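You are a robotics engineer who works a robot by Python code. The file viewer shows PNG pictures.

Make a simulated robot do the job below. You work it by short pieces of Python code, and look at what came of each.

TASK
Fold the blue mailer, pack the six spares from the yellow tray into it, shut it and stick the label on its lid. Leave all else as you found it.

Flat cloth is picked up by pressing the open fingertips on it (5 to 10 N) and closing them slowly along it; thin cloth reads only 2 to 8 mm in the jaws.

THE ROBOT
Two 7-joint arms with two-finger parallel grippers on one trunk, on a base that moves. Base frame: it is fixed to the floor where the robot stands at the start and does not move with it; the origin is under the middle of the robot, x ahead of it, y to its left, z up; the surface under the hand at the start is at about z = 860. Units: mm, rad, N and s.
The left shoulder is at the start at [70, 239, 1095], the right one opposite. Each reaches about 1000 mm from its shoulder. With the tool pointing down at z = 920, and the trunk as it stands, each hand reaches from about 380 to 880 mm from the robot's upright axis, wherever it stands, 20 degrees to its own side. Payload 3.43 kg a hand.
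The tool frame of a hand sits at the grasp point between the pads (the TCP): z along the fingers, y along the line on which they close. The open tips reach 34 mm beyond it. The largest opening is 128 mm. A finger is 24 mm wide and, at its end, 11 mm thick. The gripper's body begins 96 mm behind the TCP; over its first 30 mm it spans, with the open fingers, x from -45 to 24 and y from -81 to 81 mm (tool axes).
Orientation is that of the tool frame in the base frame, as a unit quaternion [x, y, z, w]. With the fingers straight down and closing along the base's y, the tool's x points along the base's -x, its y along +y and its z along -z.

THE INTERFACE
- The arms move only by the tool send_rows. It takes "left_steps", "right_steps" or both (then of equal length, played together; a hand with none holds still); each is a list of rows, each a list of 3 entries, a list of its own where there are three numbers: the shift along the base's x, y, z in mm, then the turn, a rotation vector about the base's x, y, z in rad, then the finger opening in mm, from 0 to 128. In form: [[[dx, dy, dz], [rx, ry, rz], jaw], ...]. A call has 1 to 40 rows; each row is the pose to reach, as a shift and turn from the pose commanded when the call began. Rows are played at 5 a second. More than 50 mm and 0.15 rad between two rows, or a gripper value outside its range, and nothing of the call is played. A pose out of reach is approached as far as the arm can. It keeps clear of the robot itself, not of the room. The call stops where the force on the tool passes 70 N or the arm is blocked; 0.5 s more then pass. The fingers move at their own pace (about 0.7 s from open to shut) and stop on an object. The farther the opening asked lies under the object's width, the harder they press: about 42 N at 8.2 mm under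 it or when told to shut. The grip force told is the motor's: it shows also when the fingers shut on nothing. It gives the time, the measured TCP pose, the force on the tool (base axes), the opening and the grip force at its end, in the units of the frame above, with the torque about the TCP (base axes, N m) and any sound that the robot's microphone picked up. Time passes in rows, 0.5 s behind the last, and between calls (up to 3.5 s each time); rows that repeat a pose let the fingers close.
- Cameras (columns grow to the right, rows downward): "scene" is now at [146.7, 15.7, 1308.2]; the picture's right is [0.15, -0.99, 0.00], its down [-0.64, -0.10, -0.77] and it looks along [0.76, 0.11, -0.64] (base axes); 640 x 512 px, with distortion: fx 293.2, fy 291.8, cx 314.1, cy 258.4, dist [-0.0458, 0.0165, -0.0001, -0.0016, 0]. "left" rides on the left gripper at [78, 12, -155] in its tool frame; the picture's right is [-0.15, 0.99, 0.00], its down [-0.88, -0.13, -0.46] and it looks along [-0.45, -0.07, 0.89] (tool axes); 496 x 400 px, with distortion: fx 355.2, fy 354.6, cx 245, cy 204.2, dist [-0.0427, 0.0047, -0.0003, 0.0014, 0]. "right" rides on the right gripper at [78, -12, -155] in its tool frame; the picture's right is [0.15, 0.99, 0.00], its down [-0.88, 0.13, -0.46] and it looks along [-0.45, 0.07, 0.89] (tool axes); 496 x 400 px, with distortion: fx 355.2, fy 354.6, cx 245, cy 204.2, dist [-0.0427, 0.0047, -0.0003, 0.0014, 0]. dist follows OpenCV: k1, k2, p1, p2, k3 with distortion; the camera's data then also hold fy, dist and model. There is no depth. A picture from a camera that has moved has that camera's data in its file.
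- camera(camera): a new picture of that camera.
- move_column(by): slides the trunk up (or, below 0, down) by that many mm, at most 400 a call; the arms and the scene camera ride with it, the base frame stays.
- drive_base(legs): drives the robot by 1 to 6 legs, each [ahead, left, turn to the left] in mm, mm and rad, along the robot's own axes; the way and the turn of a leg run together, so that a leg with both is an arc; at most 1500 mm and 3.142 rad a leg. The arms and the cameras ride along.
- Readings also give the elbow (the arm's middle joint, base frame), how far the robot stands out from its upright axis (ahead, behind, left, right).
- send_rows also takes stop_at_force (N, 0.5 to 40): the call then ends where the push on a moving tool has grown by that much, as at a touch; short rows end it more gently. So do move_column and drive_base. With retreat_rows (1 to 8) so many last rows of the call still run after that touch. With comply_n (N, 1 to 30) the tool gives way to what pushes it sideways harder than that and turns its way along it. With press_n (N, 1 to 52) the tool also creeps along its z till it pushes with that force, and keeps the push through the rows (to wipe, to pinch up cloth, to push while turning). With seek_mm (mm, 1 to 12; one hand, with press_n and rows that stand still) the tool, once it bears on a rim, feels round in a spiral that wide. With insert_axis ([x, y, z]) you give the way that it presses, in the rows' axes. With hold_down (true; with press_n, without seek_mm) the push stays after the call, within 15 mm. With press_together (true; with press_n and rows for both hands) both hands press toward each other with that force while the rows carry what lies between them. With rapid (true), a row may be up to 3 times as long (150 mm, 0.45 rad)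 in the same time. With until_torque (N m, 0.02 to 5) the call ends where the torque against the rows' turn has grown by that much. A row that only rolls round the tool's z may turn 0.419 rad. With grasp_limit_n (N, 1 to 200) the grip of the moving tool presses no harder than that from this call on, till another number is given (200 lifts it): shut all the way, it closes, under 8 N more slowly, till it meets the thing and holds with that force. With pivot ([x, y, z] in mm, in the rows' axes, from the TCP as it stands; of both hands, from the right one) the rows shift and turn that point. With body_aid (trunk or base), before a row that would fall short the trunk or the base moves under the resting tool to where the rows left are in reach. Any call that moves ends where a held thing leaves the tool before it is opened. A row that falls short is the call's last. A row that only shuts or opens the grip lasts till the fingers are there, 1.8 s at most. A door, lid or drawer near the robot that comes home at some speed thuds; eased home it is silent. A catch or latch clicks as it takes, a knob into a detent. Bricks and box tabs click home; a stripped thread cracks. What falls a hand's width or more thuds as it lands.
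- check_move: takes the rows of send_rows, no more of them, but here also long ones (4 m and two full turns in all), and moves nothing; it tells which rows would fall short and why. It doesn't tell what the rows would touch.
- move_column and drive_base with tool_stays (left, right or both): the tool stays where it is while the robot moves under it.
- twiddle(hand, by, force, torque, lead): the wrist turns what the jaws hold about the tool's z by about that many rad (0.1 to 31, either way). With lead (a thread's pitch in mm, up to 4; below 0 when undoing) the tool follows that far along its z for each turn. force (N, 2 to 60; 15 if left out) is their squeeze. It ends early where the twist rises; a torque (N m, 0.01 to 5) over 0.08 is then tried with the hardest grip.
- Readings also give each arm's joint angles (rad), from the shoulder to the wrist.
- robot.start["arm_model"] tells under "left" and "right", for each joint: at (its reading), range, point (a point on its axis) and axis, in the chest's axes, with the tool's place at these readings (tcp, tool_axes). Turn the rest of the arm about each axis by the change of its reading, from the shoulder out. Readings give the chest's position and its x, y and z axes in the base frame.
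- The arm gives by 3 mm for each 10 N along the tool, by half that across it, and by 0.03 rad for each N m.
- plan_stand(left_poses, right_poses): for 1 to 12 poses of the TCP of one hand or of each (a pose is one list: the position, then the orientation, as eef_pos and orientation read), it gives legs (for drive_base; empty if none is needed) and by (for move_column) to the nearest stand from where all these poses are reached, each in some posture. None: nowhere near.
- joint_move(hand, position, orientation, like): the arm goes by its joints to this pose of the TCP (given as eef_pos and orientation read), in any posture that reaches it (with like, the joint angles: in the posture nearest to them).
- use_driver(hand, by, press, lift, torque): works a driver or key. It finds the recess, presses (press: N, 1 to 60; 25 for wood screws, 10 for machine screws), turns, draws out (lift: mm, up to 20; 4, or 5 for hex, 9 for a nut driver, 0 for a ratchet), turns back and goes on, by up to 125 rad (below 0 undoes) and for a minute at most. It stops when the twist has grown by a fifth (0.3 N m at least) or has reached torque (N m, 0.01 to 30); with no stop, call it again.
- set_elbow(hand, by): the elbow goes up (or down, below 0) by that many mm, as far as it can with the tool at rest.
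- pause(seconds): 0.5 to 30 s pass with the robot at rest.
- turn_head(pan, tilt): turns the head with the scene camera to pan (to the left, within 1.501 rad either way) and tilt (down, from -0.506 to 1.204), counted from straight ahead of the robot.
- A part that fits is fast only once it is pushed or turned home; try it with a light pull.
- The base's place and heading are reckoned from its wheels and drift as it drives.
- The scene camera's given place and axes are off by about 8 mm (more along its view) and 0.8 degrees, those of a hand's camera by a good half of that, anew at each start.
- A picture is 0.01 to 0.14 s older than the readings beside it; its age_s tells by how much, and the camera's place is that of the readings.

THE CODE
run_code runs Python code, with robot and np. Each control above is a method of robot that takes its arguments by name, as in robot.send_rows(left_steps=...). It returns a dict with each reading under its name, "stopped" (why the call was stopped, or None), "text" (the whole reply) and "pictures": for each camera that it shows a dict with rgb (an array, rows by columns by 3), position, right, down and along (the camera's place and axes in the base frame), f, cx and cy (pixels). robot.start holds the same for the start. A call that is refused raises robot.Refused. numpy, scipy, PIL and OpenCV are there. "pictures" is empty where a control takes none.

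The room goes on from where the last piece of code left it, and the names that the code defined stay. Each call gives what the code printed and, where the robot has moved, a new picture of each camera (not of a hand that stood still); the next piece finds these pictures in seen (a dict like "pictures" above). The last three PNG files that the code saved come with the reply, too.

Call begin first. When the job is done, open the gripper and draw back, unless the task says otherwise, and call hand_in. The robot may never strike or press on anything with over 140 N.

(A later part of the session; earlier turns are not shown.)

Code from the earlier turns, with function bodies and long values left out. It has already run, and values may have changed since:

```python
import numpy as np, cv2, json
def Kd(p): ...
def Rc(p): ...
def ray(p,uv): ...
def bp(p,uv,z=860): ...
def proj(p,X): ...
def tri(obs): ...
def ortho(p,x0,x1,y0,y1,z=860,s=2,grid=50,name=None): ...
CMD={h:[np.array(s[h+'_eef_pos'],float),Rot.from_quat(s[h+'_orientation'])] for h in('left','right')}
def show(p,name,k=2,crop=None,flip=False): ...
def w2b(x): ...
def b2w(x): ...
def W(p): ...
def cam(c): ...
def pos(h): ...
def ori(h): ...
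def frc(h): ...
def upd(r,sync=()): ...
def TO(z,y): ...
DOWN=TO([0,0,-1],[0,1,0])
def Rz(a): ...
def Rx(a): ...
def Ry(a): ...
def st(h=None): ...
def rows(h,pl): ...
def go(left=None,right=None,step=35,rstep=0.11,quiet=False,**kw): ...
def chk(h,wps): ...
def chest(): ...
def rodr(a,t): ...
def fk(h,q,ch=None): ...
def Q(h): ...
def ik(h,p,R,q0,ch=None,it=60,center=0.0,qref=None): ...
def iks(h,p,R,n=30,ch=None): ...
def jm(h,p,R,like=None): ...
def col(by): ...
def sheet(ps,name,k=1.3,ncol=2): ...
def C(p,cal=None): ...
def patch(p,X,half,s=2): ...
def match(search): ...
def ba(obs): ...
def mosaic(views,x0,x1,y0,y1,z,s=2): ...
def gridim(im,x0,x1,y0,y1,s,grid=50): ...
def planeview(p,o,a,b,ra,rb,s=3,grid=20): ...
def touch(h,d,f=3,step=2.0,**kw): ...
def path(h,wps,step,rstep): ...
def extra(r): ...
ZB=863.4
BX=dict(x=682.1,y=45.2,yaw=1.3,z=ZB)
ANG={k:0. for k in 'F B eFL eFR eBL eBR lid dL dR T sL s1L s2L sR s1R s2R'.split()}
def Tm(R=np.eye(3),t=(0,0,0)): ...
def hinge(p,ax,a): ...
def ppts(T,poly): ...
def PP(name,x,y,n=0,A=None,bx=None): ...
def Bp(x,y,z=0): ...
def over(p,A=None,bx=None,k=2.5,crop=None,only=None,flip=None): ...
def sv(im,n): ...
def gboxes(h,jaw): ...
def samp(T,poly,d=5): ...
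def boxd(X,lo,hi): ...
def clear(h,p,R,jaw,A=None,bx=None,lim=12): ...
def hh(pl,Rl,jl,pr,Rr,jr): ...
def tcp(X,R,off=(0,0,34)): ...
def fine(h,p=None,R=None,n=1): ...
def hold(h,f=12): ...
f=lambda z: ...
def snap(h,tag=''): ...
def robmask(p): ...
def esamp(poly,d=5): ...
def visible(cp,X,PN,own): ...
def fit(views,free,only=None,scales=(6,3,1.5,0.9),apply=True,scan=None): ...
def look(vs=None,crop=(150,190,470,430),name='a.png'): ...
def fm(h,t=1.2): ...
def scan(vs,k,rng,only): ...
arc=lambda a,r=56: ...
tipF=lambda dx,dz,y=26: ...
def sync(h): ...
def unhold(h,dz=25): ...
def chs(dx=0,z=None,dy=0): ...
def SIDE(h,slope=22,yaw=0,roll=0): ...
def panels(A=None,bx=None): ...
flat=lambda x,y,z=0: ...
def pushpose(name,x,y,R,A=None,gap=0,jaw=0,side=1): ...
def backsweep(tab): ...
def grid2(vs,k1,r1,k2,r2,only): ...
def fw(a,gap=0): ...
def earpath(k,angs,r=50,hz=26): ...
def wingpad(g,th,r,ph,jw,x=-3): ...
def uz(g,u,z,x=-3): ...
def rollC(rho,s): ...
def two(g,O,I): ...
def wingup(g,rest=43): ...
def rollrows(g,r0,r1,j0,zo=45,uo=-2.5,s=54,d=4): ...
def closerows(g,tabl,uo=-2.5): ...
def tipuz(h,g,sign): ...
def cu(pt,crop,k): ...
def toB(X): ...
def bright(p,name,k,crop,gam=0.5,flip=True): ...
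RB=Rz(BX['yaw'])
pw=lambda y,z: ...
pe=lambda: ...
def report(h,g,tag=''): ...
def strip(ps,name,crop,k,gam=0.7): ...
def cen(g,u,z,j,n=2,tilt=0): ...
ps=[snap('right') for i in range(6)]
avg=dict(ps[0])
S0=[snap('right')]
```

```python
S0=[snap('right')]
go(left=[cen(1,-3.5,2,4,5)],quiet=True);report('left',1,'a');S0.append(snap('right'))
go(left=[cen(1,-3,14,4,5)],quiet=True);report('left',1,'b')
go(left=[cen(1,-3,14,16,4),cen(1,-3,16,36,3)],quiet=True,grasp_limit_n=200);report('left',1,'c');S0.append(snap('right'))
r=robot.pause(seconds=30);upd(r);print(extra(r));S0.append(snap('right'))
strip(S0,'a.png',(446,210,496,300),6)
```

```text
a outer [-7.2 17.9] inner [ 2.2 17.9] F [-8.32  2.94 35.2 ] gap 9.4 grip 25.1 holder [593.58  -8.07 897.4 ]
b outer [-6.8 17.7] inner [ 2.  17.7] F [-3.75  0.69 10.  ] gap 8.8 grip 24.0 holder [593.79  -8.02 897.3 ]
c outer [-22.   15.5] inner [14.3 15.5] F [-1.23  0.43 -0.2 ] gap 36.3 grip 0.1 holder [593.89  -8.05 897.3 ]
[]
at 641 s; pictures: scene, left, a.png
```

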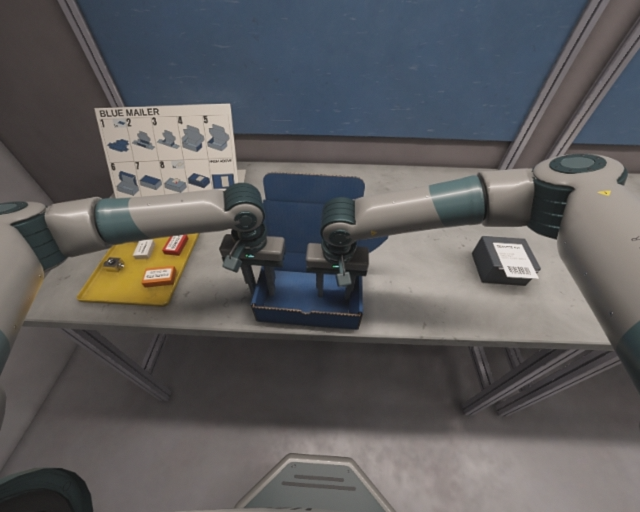

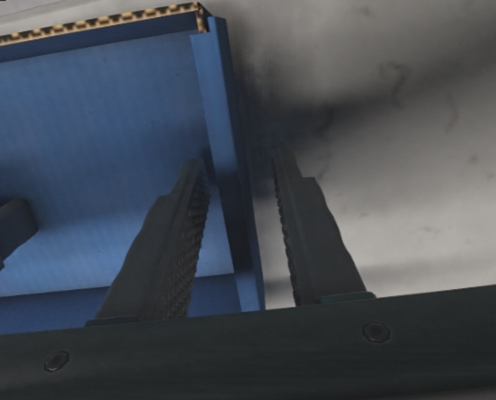

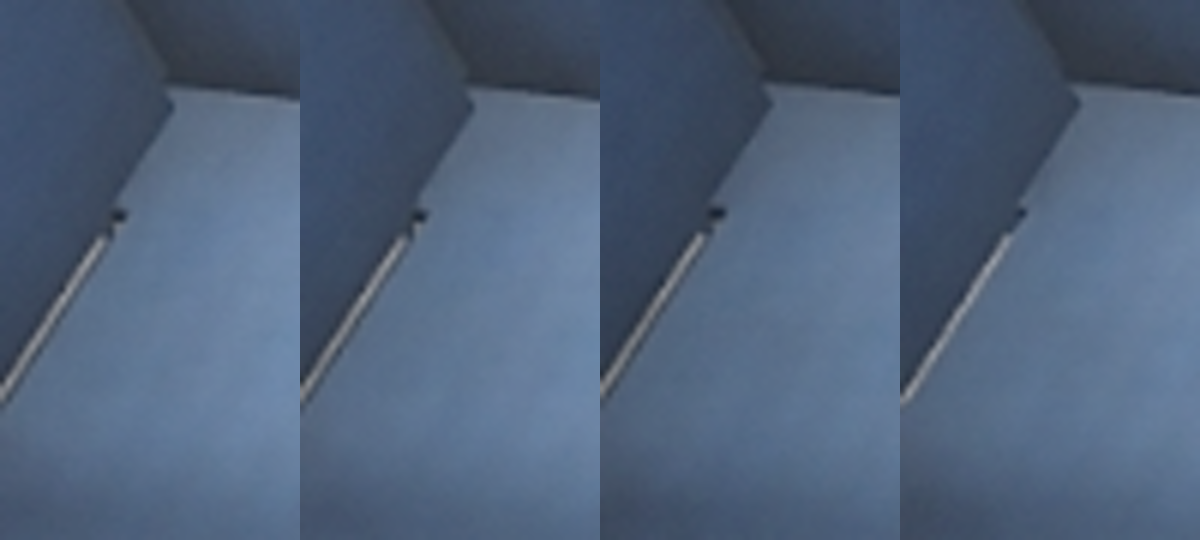

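```python
ANG.update(sL=90,s1L=90,s2L=90)
go(left=[cen(1,-2.6,17,16,2),cen(1,-2.6,17,5,5),cen(1,-2.6,12,5,3)],quiet=True);report('left',1,'hold')
unhold('right',14)
p=pos('right');R=RB*DOWN
go(right=[(p+[0,6,30],ori('right'),56),(np.array([585,-20,ZB+34+90]),R,56),(np.array([585,-45,ZB+34+100]),R,70)])
vs=[snap('scene'),snap('left'),snap('right')]
print(fit(vs,['x','y','yaw'],only=['base','F','sL','s1L'],scales=(4,2,1.5,0.9)))
print(BX)
look(vs)
bright(vs[2],'b.png',2,None,0.7)
```

```text
! ['heard: click, click']
hold outer [-8.8 15.7] inner [ 0.1 15.7] F [-1.11  0.09  9.5 ] gap 8.9 grip 20.2 holder [593.89  -8.05 897.3 ]
  ! ['heard: click, click, click, click']
right p [586.28 -48.35 994.6 ] z [ 0.  0. -1.] y [0.02 1.   0.  ] F [ 0.29 -0.08  0.2 ] gap 69.9 grip 0.1 t 646.8
   off target by 4.5 mm 0.008 rad
{'x': 587.6, 'y': 43.1, 'yaw': -1.4}
({}, {'x': np.float64(587.5750000000002), 'y': np.float64(43.075), 'yaw': np.float64(-1.4000000000000001)})
{'x': np.float64(587.5750000000002), 'y': np.float64(43.075), 'yaw': np.float64(-1.4000000000000001), 'z': 863.4, 'pitch': np.float64(0.0), 'roll': np.float64(0.0)}
at 647 s; pictures: scene, right, left, a.png, b.png
```

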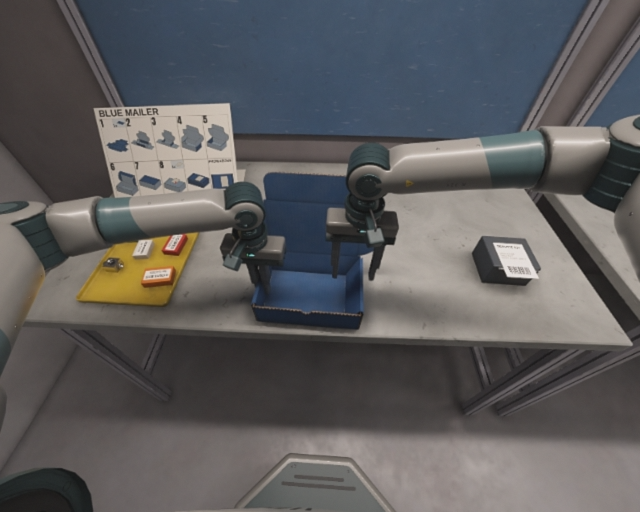

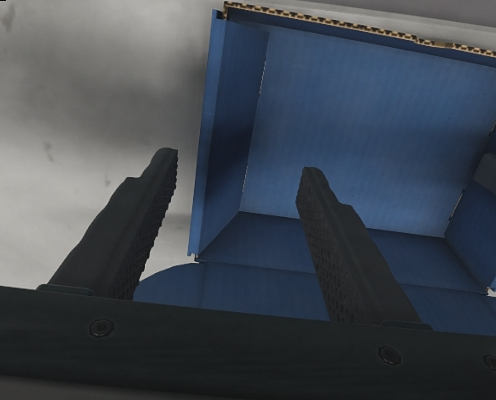

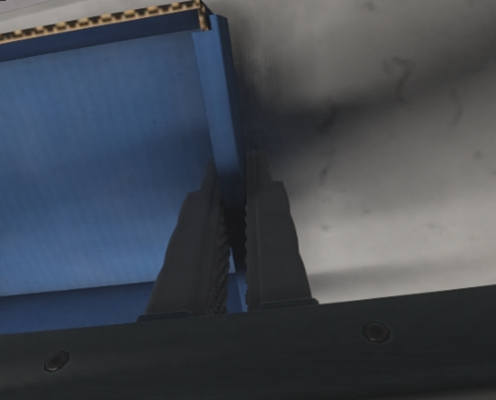

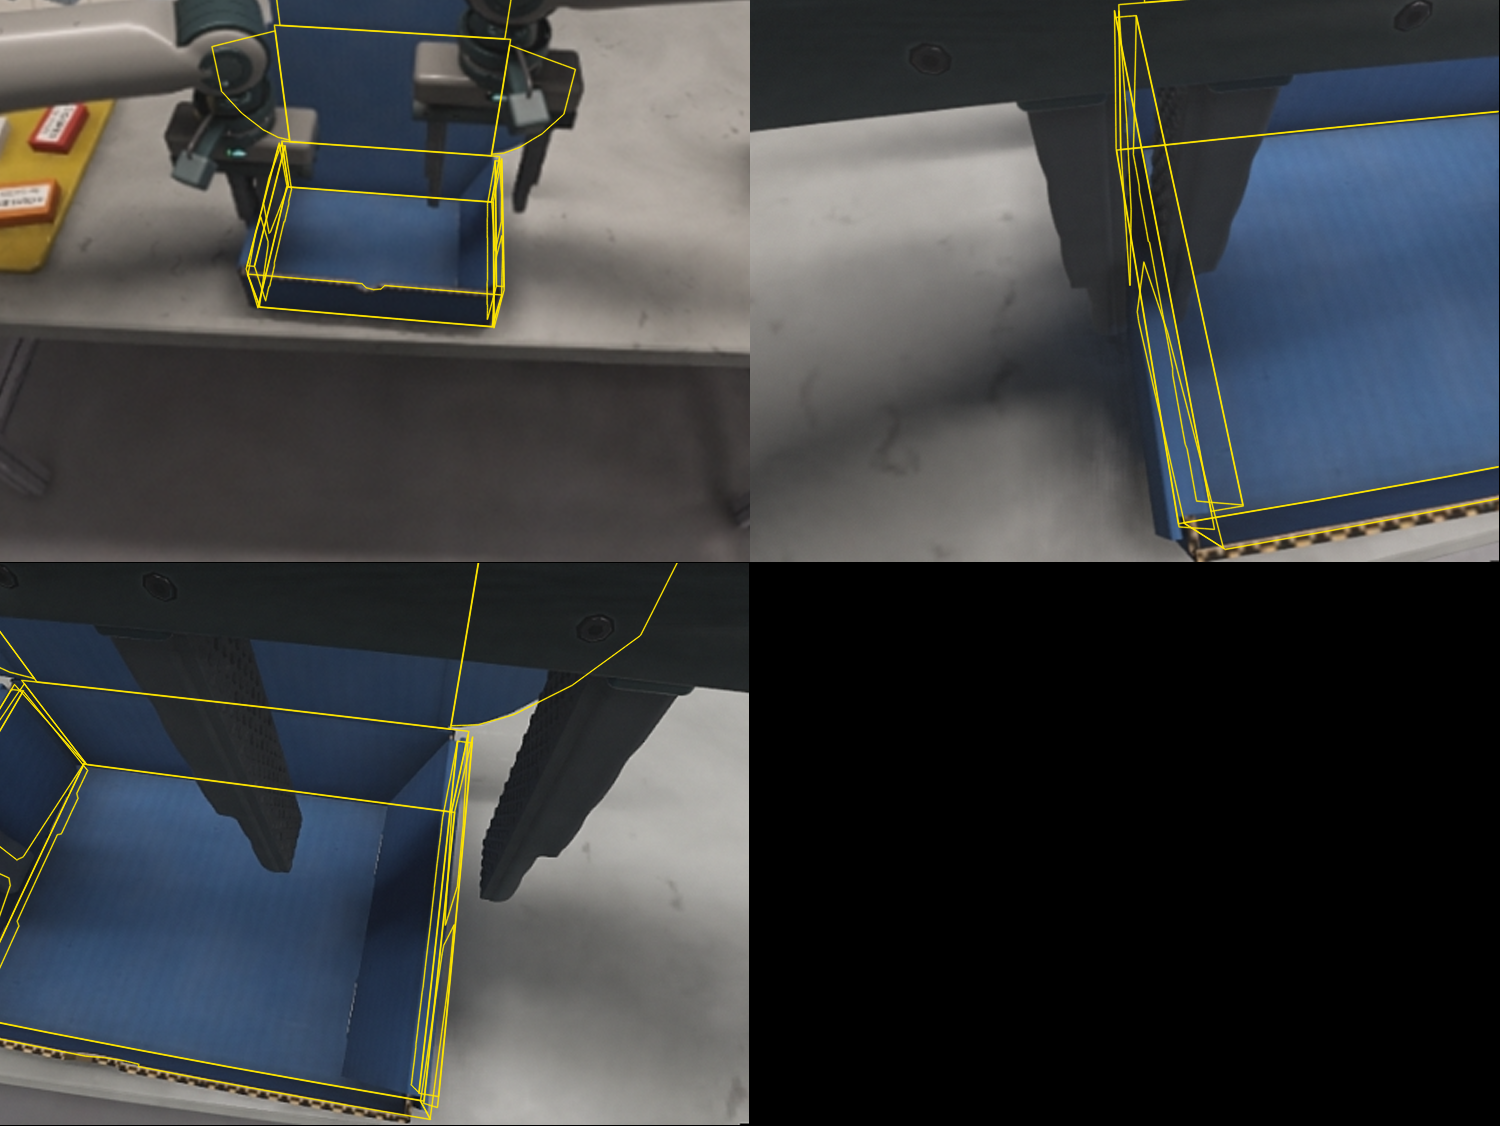

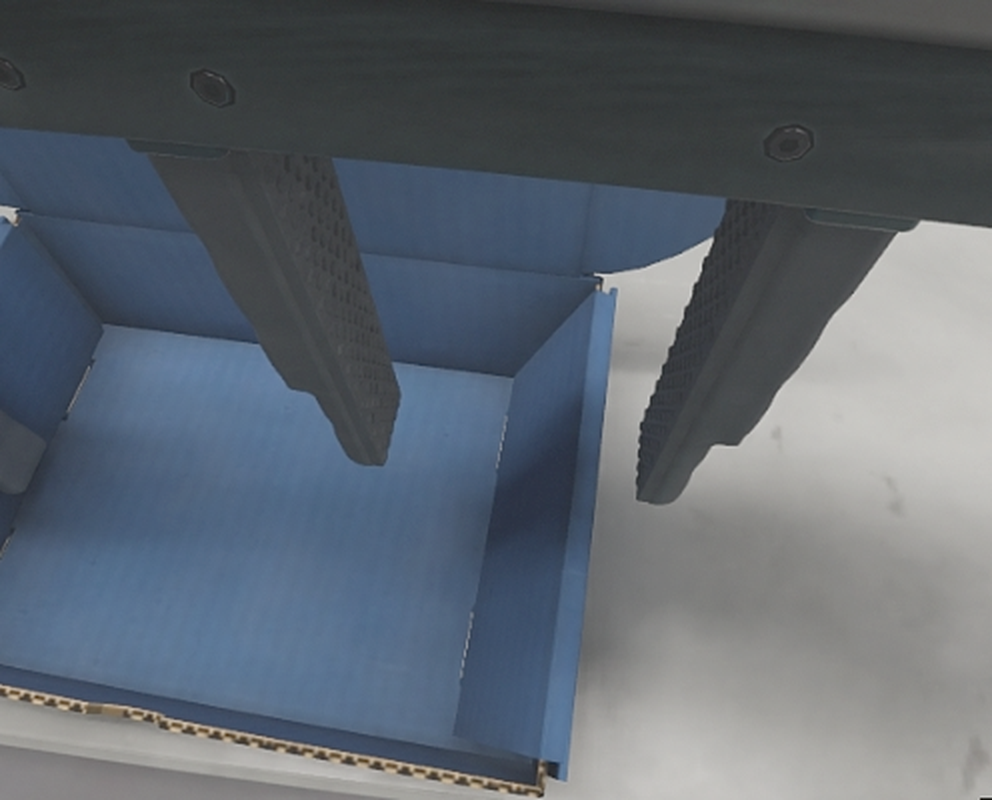

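```python
BX.update(x=584.0,y=50.5,yaw=-1.3);ANG.update(s1R=85,s2R=68)
print(fit(vs,['x','y','yaw'],only=['base','F','B','lid','dR','sL','s1L'],scales=(2,1.5,0.9)))
look(vs)
c=C(vs[2])
for nm,uv,z in (('foot back',(512,378),ZB+5),('foot front',(455,735),ZB+5),('strip out back',(616,292),ZB+77),('strip out front',(566,778),ZB+77),('strip in back',(596,292),ZB+77),('strip in front',(548,770),ZB+77)):
    print(nm,toB(bp(c,(495.5-uv[0]/2,399.5-uv[1]/2),z)))
```

```text
{'x': 587.5, 'y': 50.6, 'yaw': -1.5}
({}, {'x': np.float64(587.5), 'y': np.float64(50.6), 'yaw': np.float64(-1.4875)})
foot back [ 74.5 -86.7   5. ]
foot front [-74.1 -87.8   5. ]
strip out back [  76.3 -124.4   77. ]
strip out front [ -80.9 -123.9   77. ]
strip in back [  75.2 -117.3   77. ]
strip in front [ -79.7 -119.    77. ]
at 647 s; pictures: a.png
```

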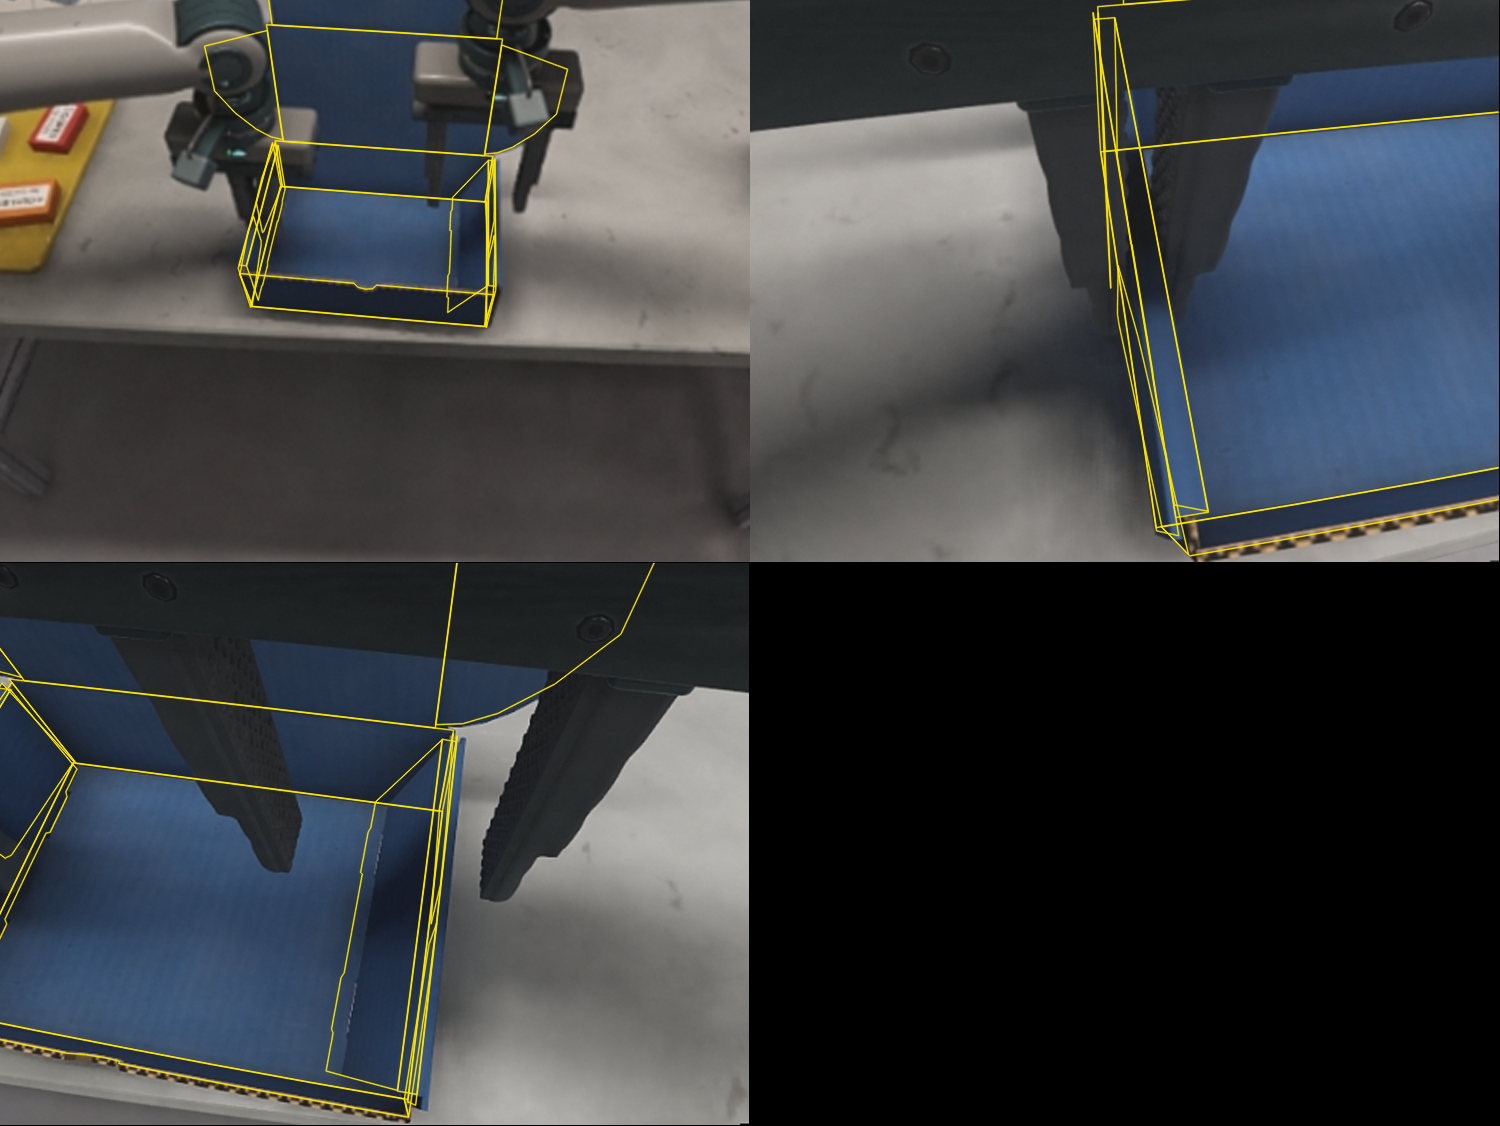

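```python
BX.update(x=586.5,y=50.0,yaw=-1.45);RB=Rz(BX['yaw']);ey=RB.apply([0,1,0])
go(left=[(CMD['left'][0]-[0,0,6],None,5,3)],quiet=True);st('left')
def io(g,uo,ui,z,n=2): return cen(g,(uo+ui)/2,z,ui-uo,n)
go(right=[io(-1,-16,52,100),io(-1,-16,52,17)],quiet=True,step=20);report('right',-1,'down')
for ui,z in ((36,17),(26,17),(18,18),(12,19)):
    go(right=[io(-1,-20,ui,z,3)],quiet=True);report('right',-1,'ui%d'%ui)
st('left')
bright(snap('right'),'a.png',2,None,0.7)
```

```text
  ! ['heard: click, click']
left p [586.06 167.88 912.5 ] z [-0. -0. -1.] y [ 0.03  1.   -0.  ] F [-2.24 -2.2  21.9 ] gap 8.9 grip 20.7 t 647.7
down outer [-17.7  16.6] inner [50.6 16.8] F [ 0.81  0.72 -0.8 ] gap 68.3 grip 0.0 holder [586.15 167.85 912.4 ]
ui36 outer [-21.4  15.2] inner [34.6 15.4] F [-0.37 -0.21  0.  ] gap 56.0 grip 0.1 holder [586.15 167.85 912.3 ]
ui26 outer [-21.6  16.9] inner [24.7 17.1] F [1.   0.66 0.5 ] gap 46.3 grip 0.5 holder [586.18 167.95 912.3 ]
ui18 outer [-20.6  18. ] inner [17.4 18.2] F [-0.18  0.88  0.6 ] gap 38.0 grip 0.3 holder [586.18 167.95 912.2 ]
ui12 outer [-20.4  18.4] inner [11.6 18.6] F [0.75 1.66 1.  ] gap 32.0 grip 0.3 holder [586.2  168.05 912.2 ]
left p [586.2  168.05 912.2 ] z [ 0. -0. -1.] y [ 0.03  1.   -0.  ] F [-1.65 -1.94 22.8 ] gap 8.9 grip 20.3 t 653.9
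at 654 s; pictures: scene, right, a.png
```

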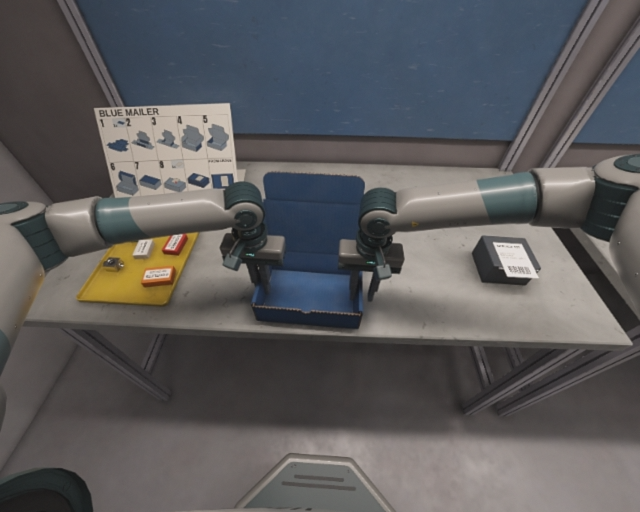

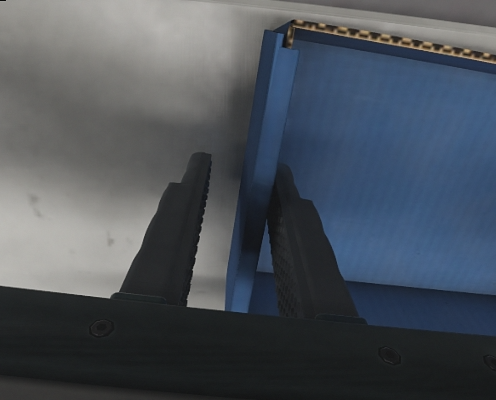

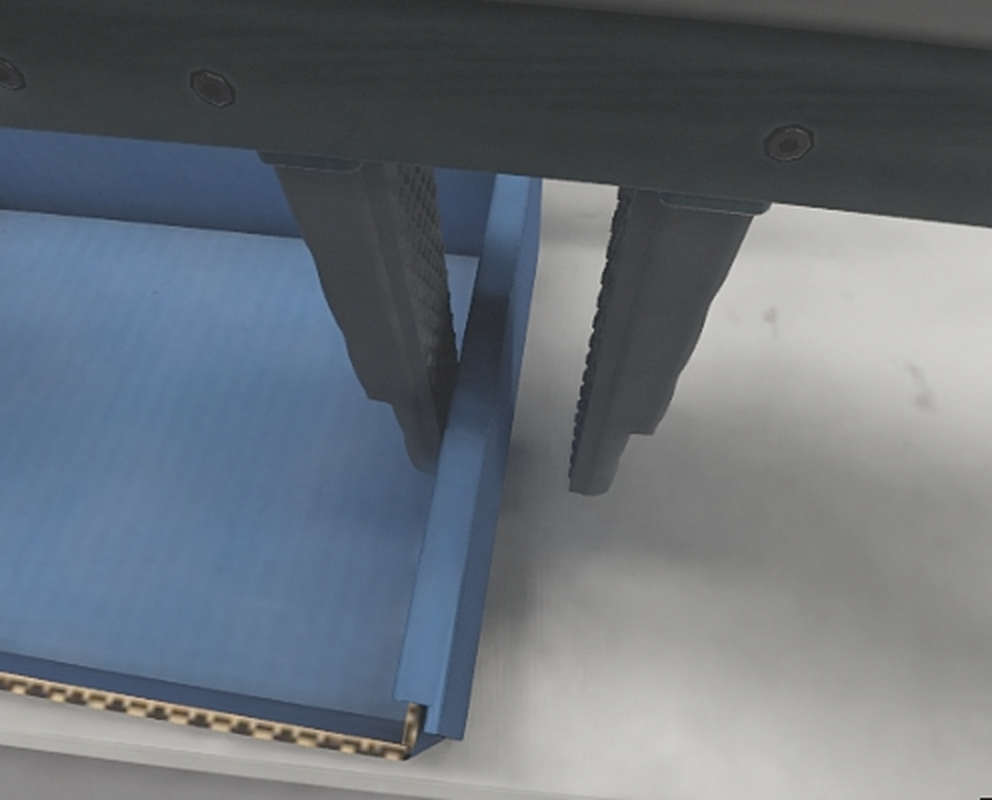

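```python
for uo,ui,z in ((-14,9,19),(-8,7.5,19)):
    go(right=[io(-1,uo,ui,z,3)],quiet=True);report('right',-1,'ui%d'%ui)
go(right=[cen(-1,2,19,10,2),cen(-1,2.5,19,4,4)],quiet=True);report('right',-1,'sq')
st('left')
bright(snap('right'),'a.png',2,None,0.7)
```

```text
ui9 outer [-14.2  19.7] inner [ 9.3 19.7] F [-0.12  0.34  0.9 ] gap 23.5 grip 0.0 holder [586.22 167.73 912.1 ]
ui7 outer [-8.4 17. ] inner [ 6.9 17. ] F [-0.06  0.53  0.5 ] gap 15.3 grip 0.0 holder [586.22 167.32 912.  ]
sq outer [-4.2 16.8] inner [ 4.8 16.8] F [-1.04 -1.59 -0.2 ] gap 9.0 grip 22.7 holder [587.6  165.92 911.9 ]
left p [587.6  165.92 911.9 ] z [ 0. -0. -1.] y [ 0.03  1.   -0.  ] F [-2.73 -2.48 21.1 ] gap 8.9 grip 20.4 t 657.7
at 658 s; pictures: scene, right, a.png
```

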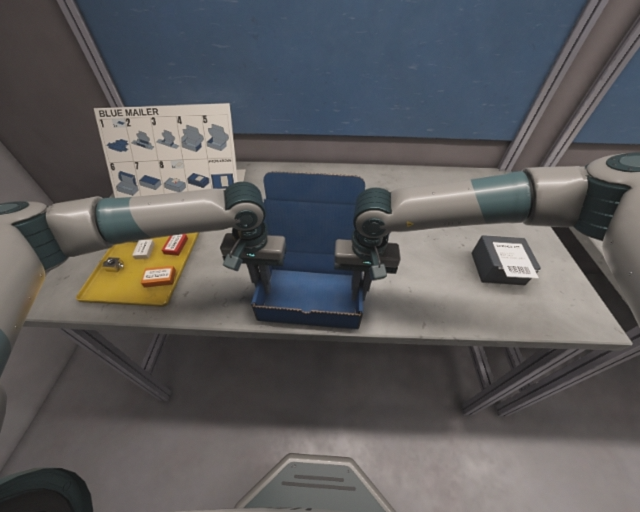

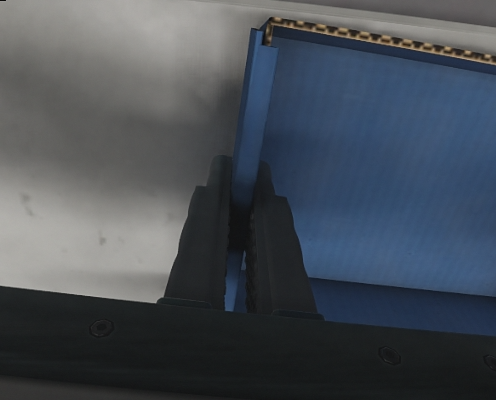

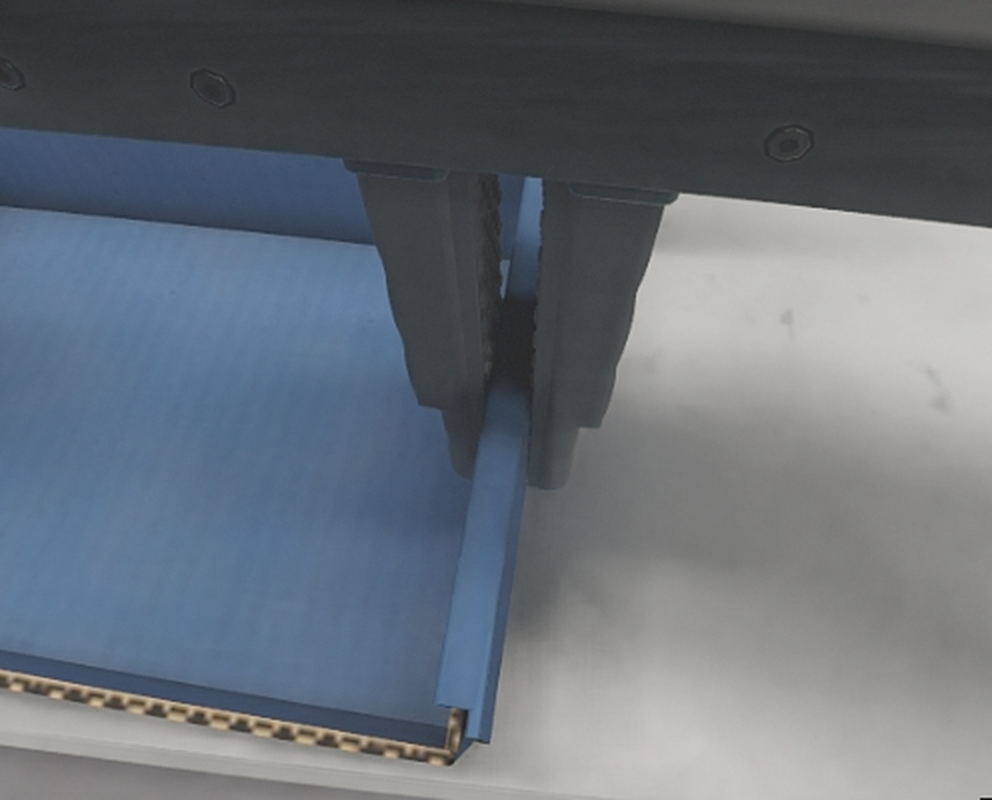

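```python
for z in (12,8,5,2):
    go(right=[cen(-1,1,z,4,4)],quiet=True);report('right',-1,'z%d'%z)
st('left')
```

```text
z12 outer [-4.1 16.5] inner [ 4.9 16.5] F [-2.57 -1.49 16.2 ] gap 9.0 grip 23.4 holder [587.7  165.89 911.9 ]
z8 outer [-4.1 16.5] inner [ 4.9 16.5] F [-4.62 -2.6  22.5 ] gap 9.0 grip 22.0 holder [587.7  165.89 911.9 ]
z5 outer [-3.1 17. ] inner [ 6. 17.] F [-5.55 -2.97 28.1 ] gap 9.1 grip 23.4 holder [587.6  165.92 911.9 ]
  ! ['heard: click, click']
z2 outer [-3.8 16.7] inner [ 5.4 16.7] F [-6.27 -2.16 33.8 ] gap 9.2 grip 24.3 holder [587.63 166.01 911.9 ]
left p [587.63 166.01 911.9 ] z [ 0. -0. -1.] y [ 0.03  1.   -0.  ] F [ 3.05 -3.71 18.4 ] gap 8.9 grip 20.7 t 661.5
at 662 s; pictures: scene
```

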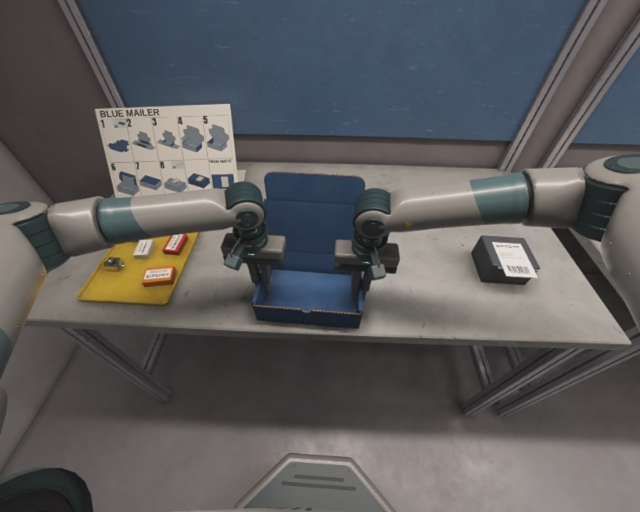

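```python
pl=CMD['left'][0].copy();pl[:2]=pos('left')[:2]
for z,dl in ((-1,-5),(-4,-10)):
    go(right=[cen(-1,1,z,4,5)],left=[(pl+[0,0,dl],None,5,5)],quiet=True);report('right',-1,'z%d'%z);report('left',1,'')
pr=pos('right');pl=pos('left')
go(right=[(pr-[0,0,2],None,4,5)],left=[(pl-[0,0,2],None,5,5)],quiet=True);report('right',-1,'un');report('left',1,'')
go(right=[(pr-[0,0,1],None,16,4),(pr,None,34,3)],left=[(pl-[0,0,1],None,16,4),(pl,None,34,3)],quiet=True);report('right',-1,'open');report('left',1,'')
go(right=[(pr+[0,0,90],None,34,3)],left=[(pl+[0,0,90],None,34,3)],quiet=True)
vs=[snap('scene'),snap('left'),snap('right')]
bright(vs[1],'a.png',2,None,0.7);bright(vs[2],'b.png',2,None,0.7)
```

```text
z-1 outer [-3.9 15. ] inner [ 5. 15.] F [-2.23 -2.93 36.  ] gap 8.9 grip 24.6 holder [587.8  165.86 911.5 ]
 outer [-0.2 14.1] inner [ 9.2 14.1] F [-9.18  0.89 29.4 ] gap 9.4 grip 21.5 holder [579.53 -69.42 912.4 ]
z-4 outer [-4.  12.7] inner [ 5.6 12.7] F [-3.44 -4.36 36.9 ] gap 9.6 grip 25.3 holder [587.3  165.17 908.5 ]
 outer [ 0.3 11.1] inner [ 9.7 11.1] F [-8.2   3.42 31.5 ] gap 9.4 grip 22.2 holder [581.48 -69.11 910.1 ]
un outer [-3.1 10.8] inner [ 5.7 10.8] F [0.62 0.77 2.3 ] gap 8.8 grip 23.4 holder [590.3  166.34 908.8 ]
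 outer [-0.7 11.4] inner [ 8.5 11.4] F [-1.91  2.16  5.3 ] gap 9.2 grip 19.7 holder [583.59 -68.95 908.2 ]
open outer [-14.8  11.9] inner [18.8 11.9] F [0.08 0.7  0.4 ] gap 33.6 grip 0.0 holder [587.15 166.55 907.  ]
 outer [-13.5   9.6] inner [20.8  9.6] F [-0.15 -0.58  0.  ] gap 34.3 grip 0.1 holder [581.61 -68.21 909.3 ]
at 670 s; pictures: scene, right, left, a.png, b.png
```

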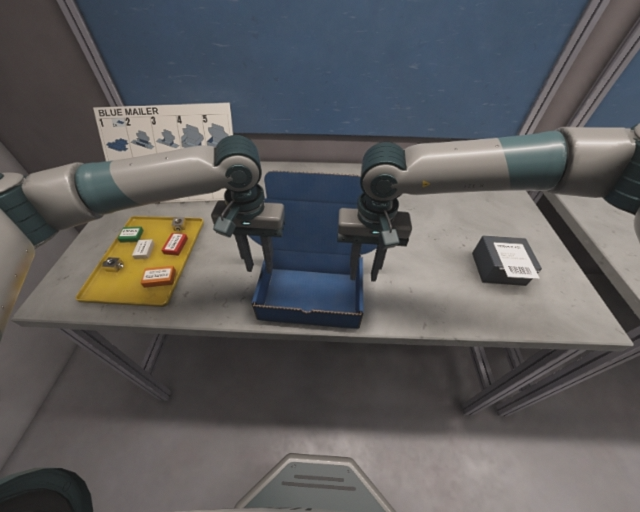

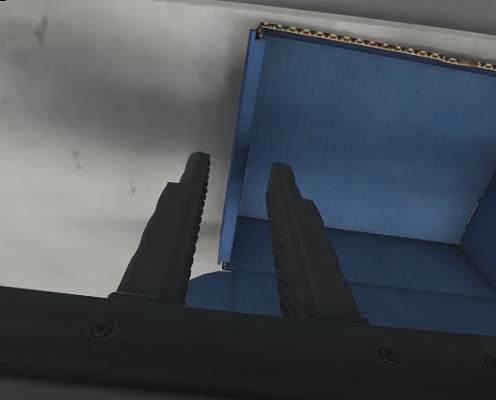

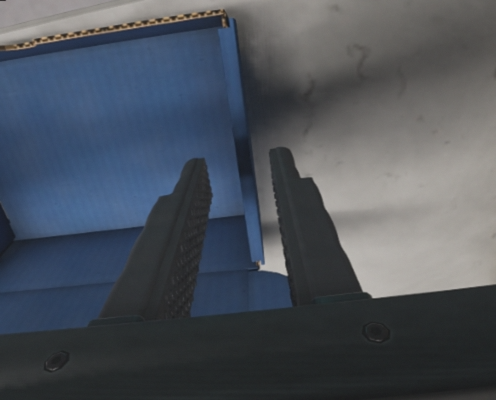

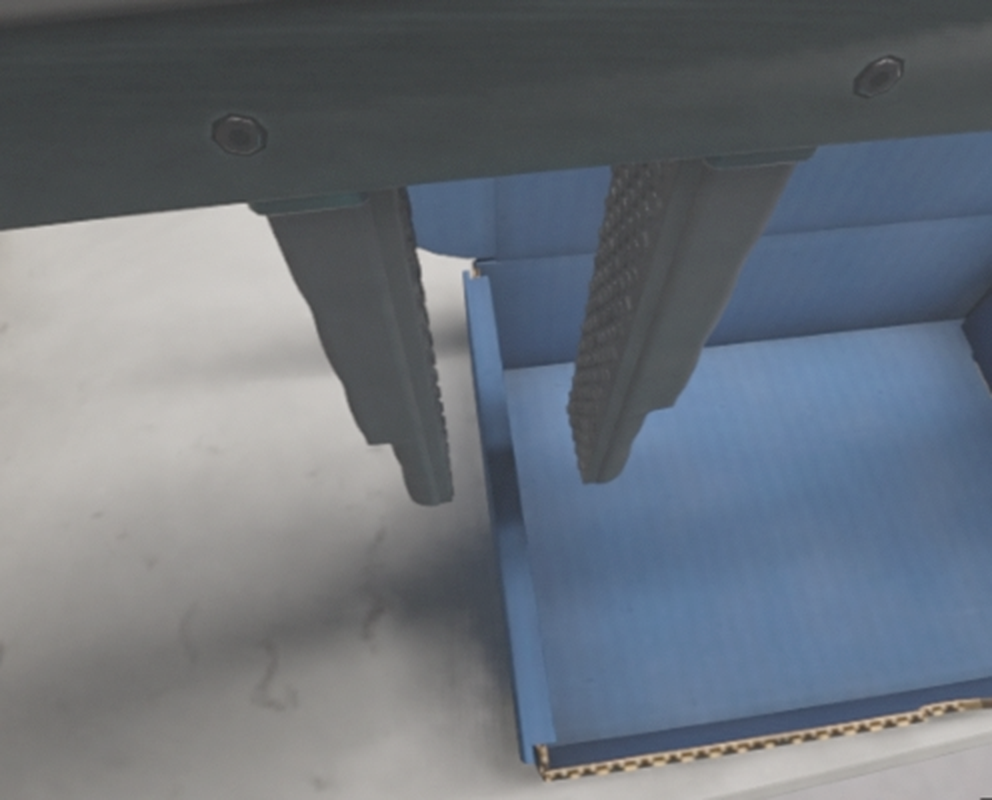

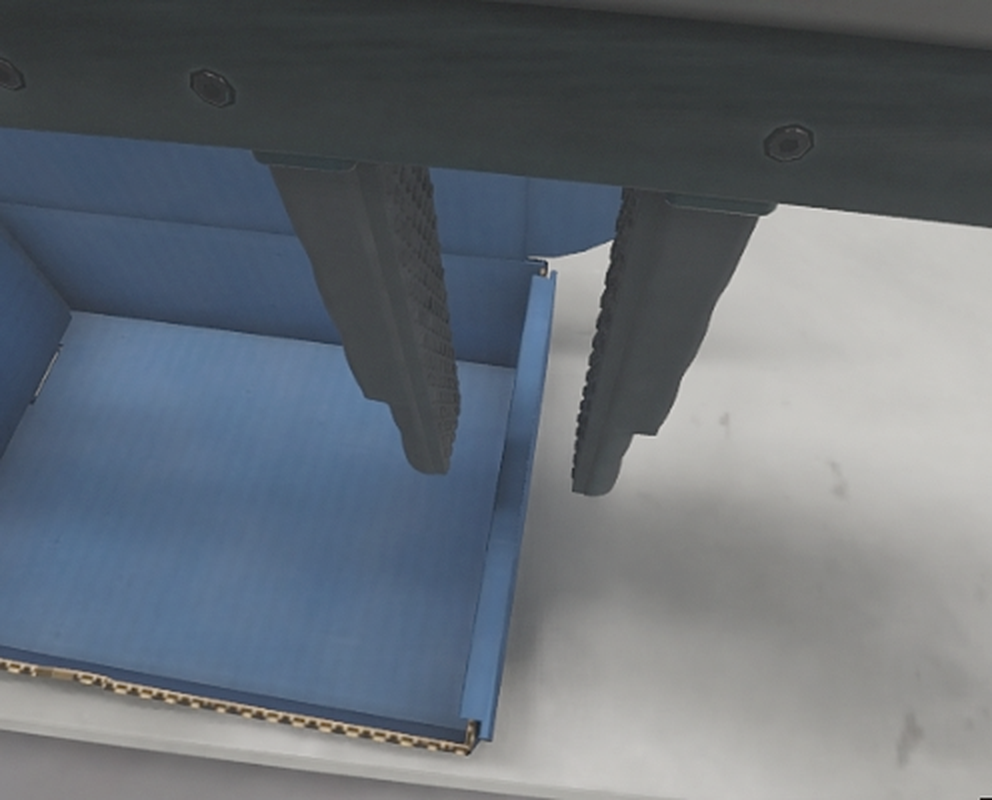

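```python
ANG.update(sR=90,s1R=90,s2R=90,F=89,B=89,eFL=90,eFR=90,eBL=90,eBR=90)
BX.update(x=586.5,y=48.5)
print(fit(vs,['x','y','yaw','F','B','lid'],only=['base','F','B','lid','dR','dL','sL','s1L','sR','s1R'],scales=(2,1.5,0.9)))
RB=Rz(BX['yaw']);ey=RB.apply([0,1,0])
look(vs)
R=RB*DOWN
for h,g in (('left',1),('right',-1)):
    go(**{h:[(tcp(uz(g,14,95,0),R),R,0,4),(tcp(uz(g,14,84,0),R),R,0,2)]},quiet=True)
    touch(h,[0,0,-16],2.5,1.0,quiet=True);print(h,'first touch',toB(pos(h)+[0,0,-34]),frc(h))
```

```text
{'x': 587.4, 'y': 49.2, 'yaw': -2.1, 'F': 89.1, 'B': 85.5, 'lid': 0.3}
({'F': np.float64(89.1), 'B': np.float64(85.45), 'lid': np.float64(0.32499999999999996)}, {'x': np.float64(587.4), 'y': np.float64(49.225), 'yaw': np.float64(-2.0575)})
STOPPED stopped in row 12 (left hand): the force on the tool changed by as much as was asked; the commanded pose now lies on the row's line, as far along as the tool got
left first touch [  0.2 108.1  75.3] [ 0.64 -0.69  0.5 ]
STOPPED stopped in row 9 (right hand): the force on the tool changed by as much as was asked; the commanded pose now lies on the row's line, as far along as the tool got
right first touch [   0.8 -106.3   75.8] [ 0.74 -1.13  2.3 ]
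at 678 s; pictures: scene, right, left, a.png
```

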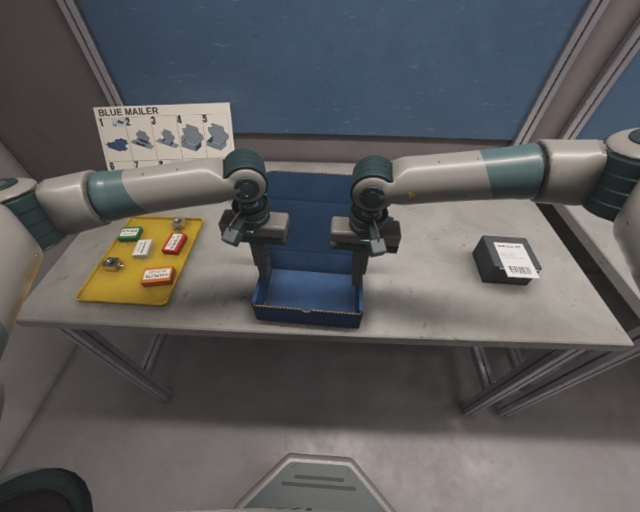

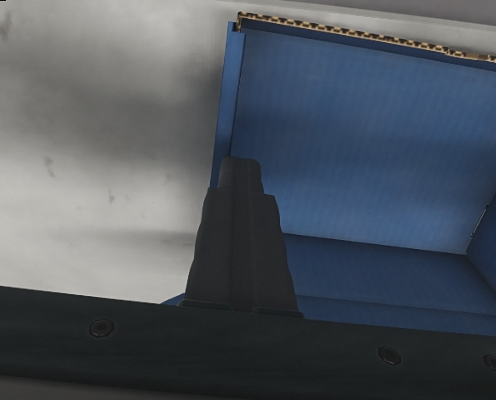

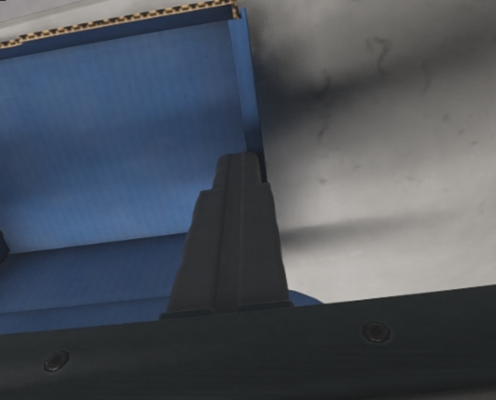

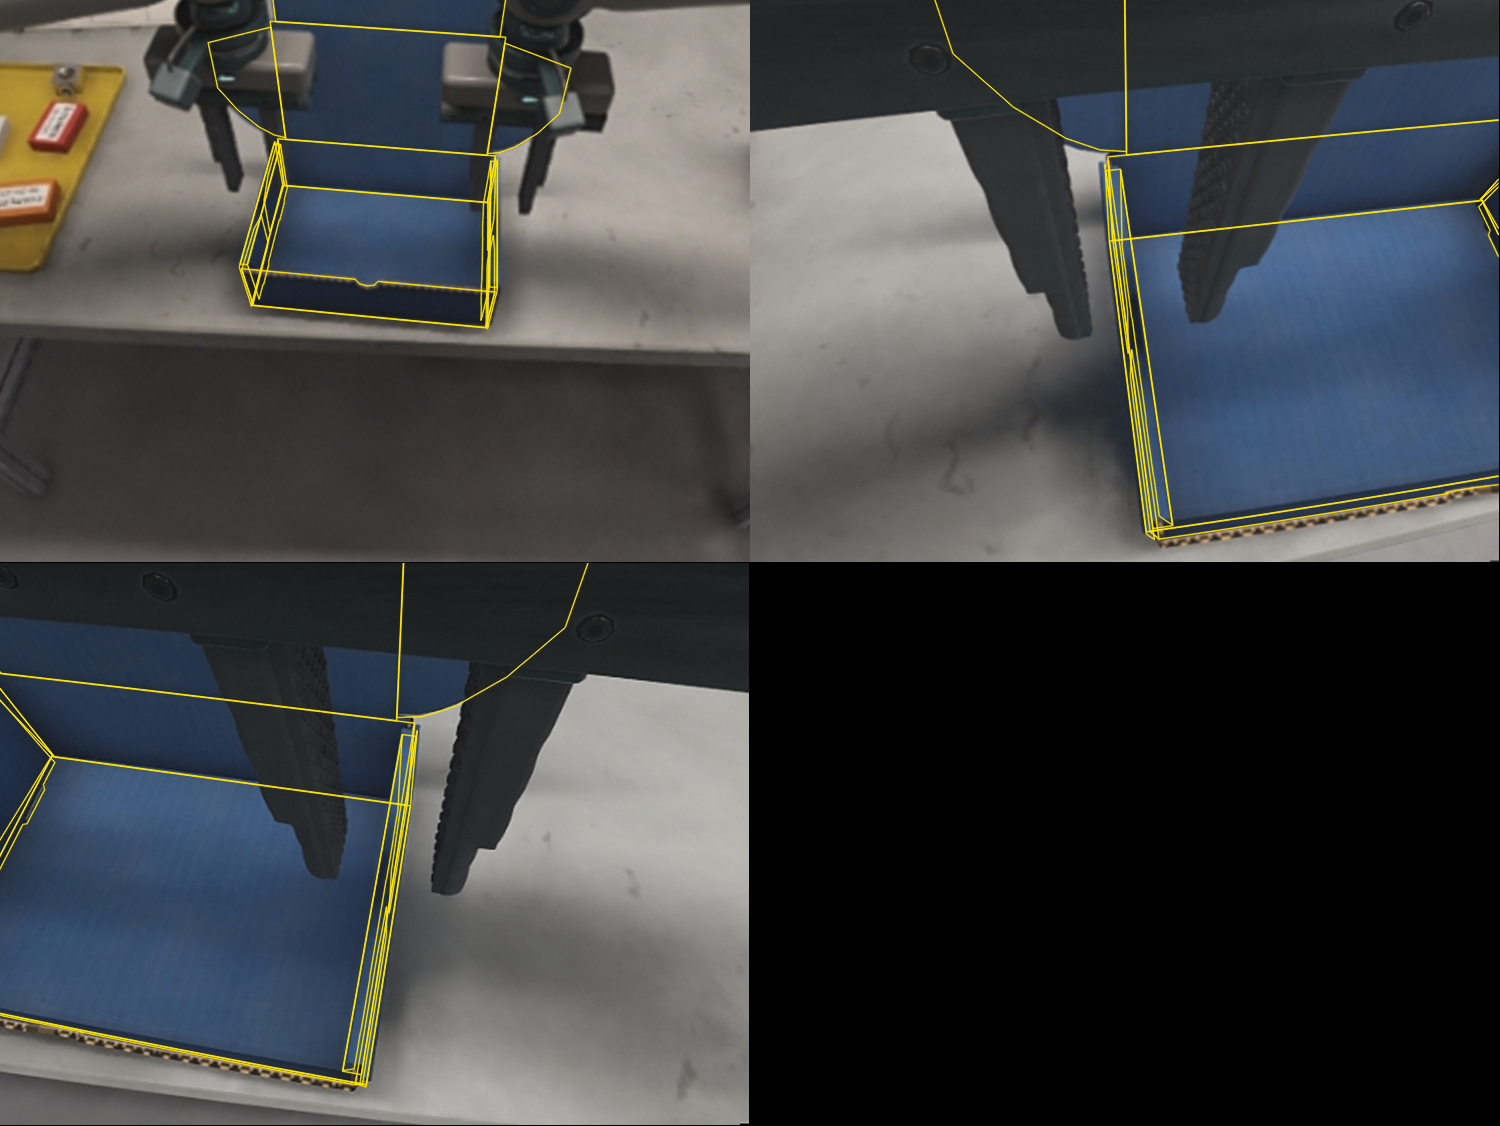

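```python
P0={h:CMD[h][0].copy() for h in('left','right')}
A0=[snap('left'),snap('right')]
for d in (4,8,11):
    go(**{h:[(P0[h]-[0,0,d],None,0,4)] for h in P0},quiet=True)
    print(d,[(toB(pos(h)+[0,0,-34]),frc(h)) for h in P0])
A1=[snap('left'),snap('right')]
go(**{h:[(P0[h]+[0,0,0],None,0,4),(P0[h]+[0,0,8],None,0,2)] for h in P0},quiet=True)
for h in P0:
    touch(h,[0,0,-16],2.5,1.0,quiet=True);print(h,'touch',toB(pos(h)+[0,0,-34]),frc(h))
A2=[snap('left'),snap('right')]
strip([A0[1],A1[1],A2[1]],'a.png',(456,195,496,265),8)
```

```text
4 [(array([  0.6, 107.4,  75.1]), array([-1.29, -0.59,  5.  ])), (array([  -0.5, -106. ,   74.5]), array([ 1.8, -1. ,  5. ]))]
  ! ['heard: click, click']
8 [(array([ -0.5, 107.2,  73.8]), array([-1.56, -0.41, 11.9 ])), (array([   0. , -107.1,   74.6]), array([ 2.33,  0.21, 11.3 ]))]
11 [(array([  0.2, 107.4,  73.1]), array([-2.92, -0.47, 15.7 ])), (array([   0.3, -106. ,   73.3]), array([ 1.54,  2.28, 14.9 ]))]
STOPPED stopped in row 12 (left hand): the force on the tool changed by as much as was asked; the commanded pose now lies on the row's line, as far along as the tool got
left touch [  1.1 108.2  74.5] [-0.05 -0.19 -0.6 ]
STOPPED stopped in row 12 (right hand): the force on the tool changed by as much as was asked; the commanded pose now lies on the row's line, as far along as the tool got
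right touch [   0.6 -105.5   73.8] [-0.16 -0.99  0.7 ]
at 688 s; pictures: scene, a.png
```

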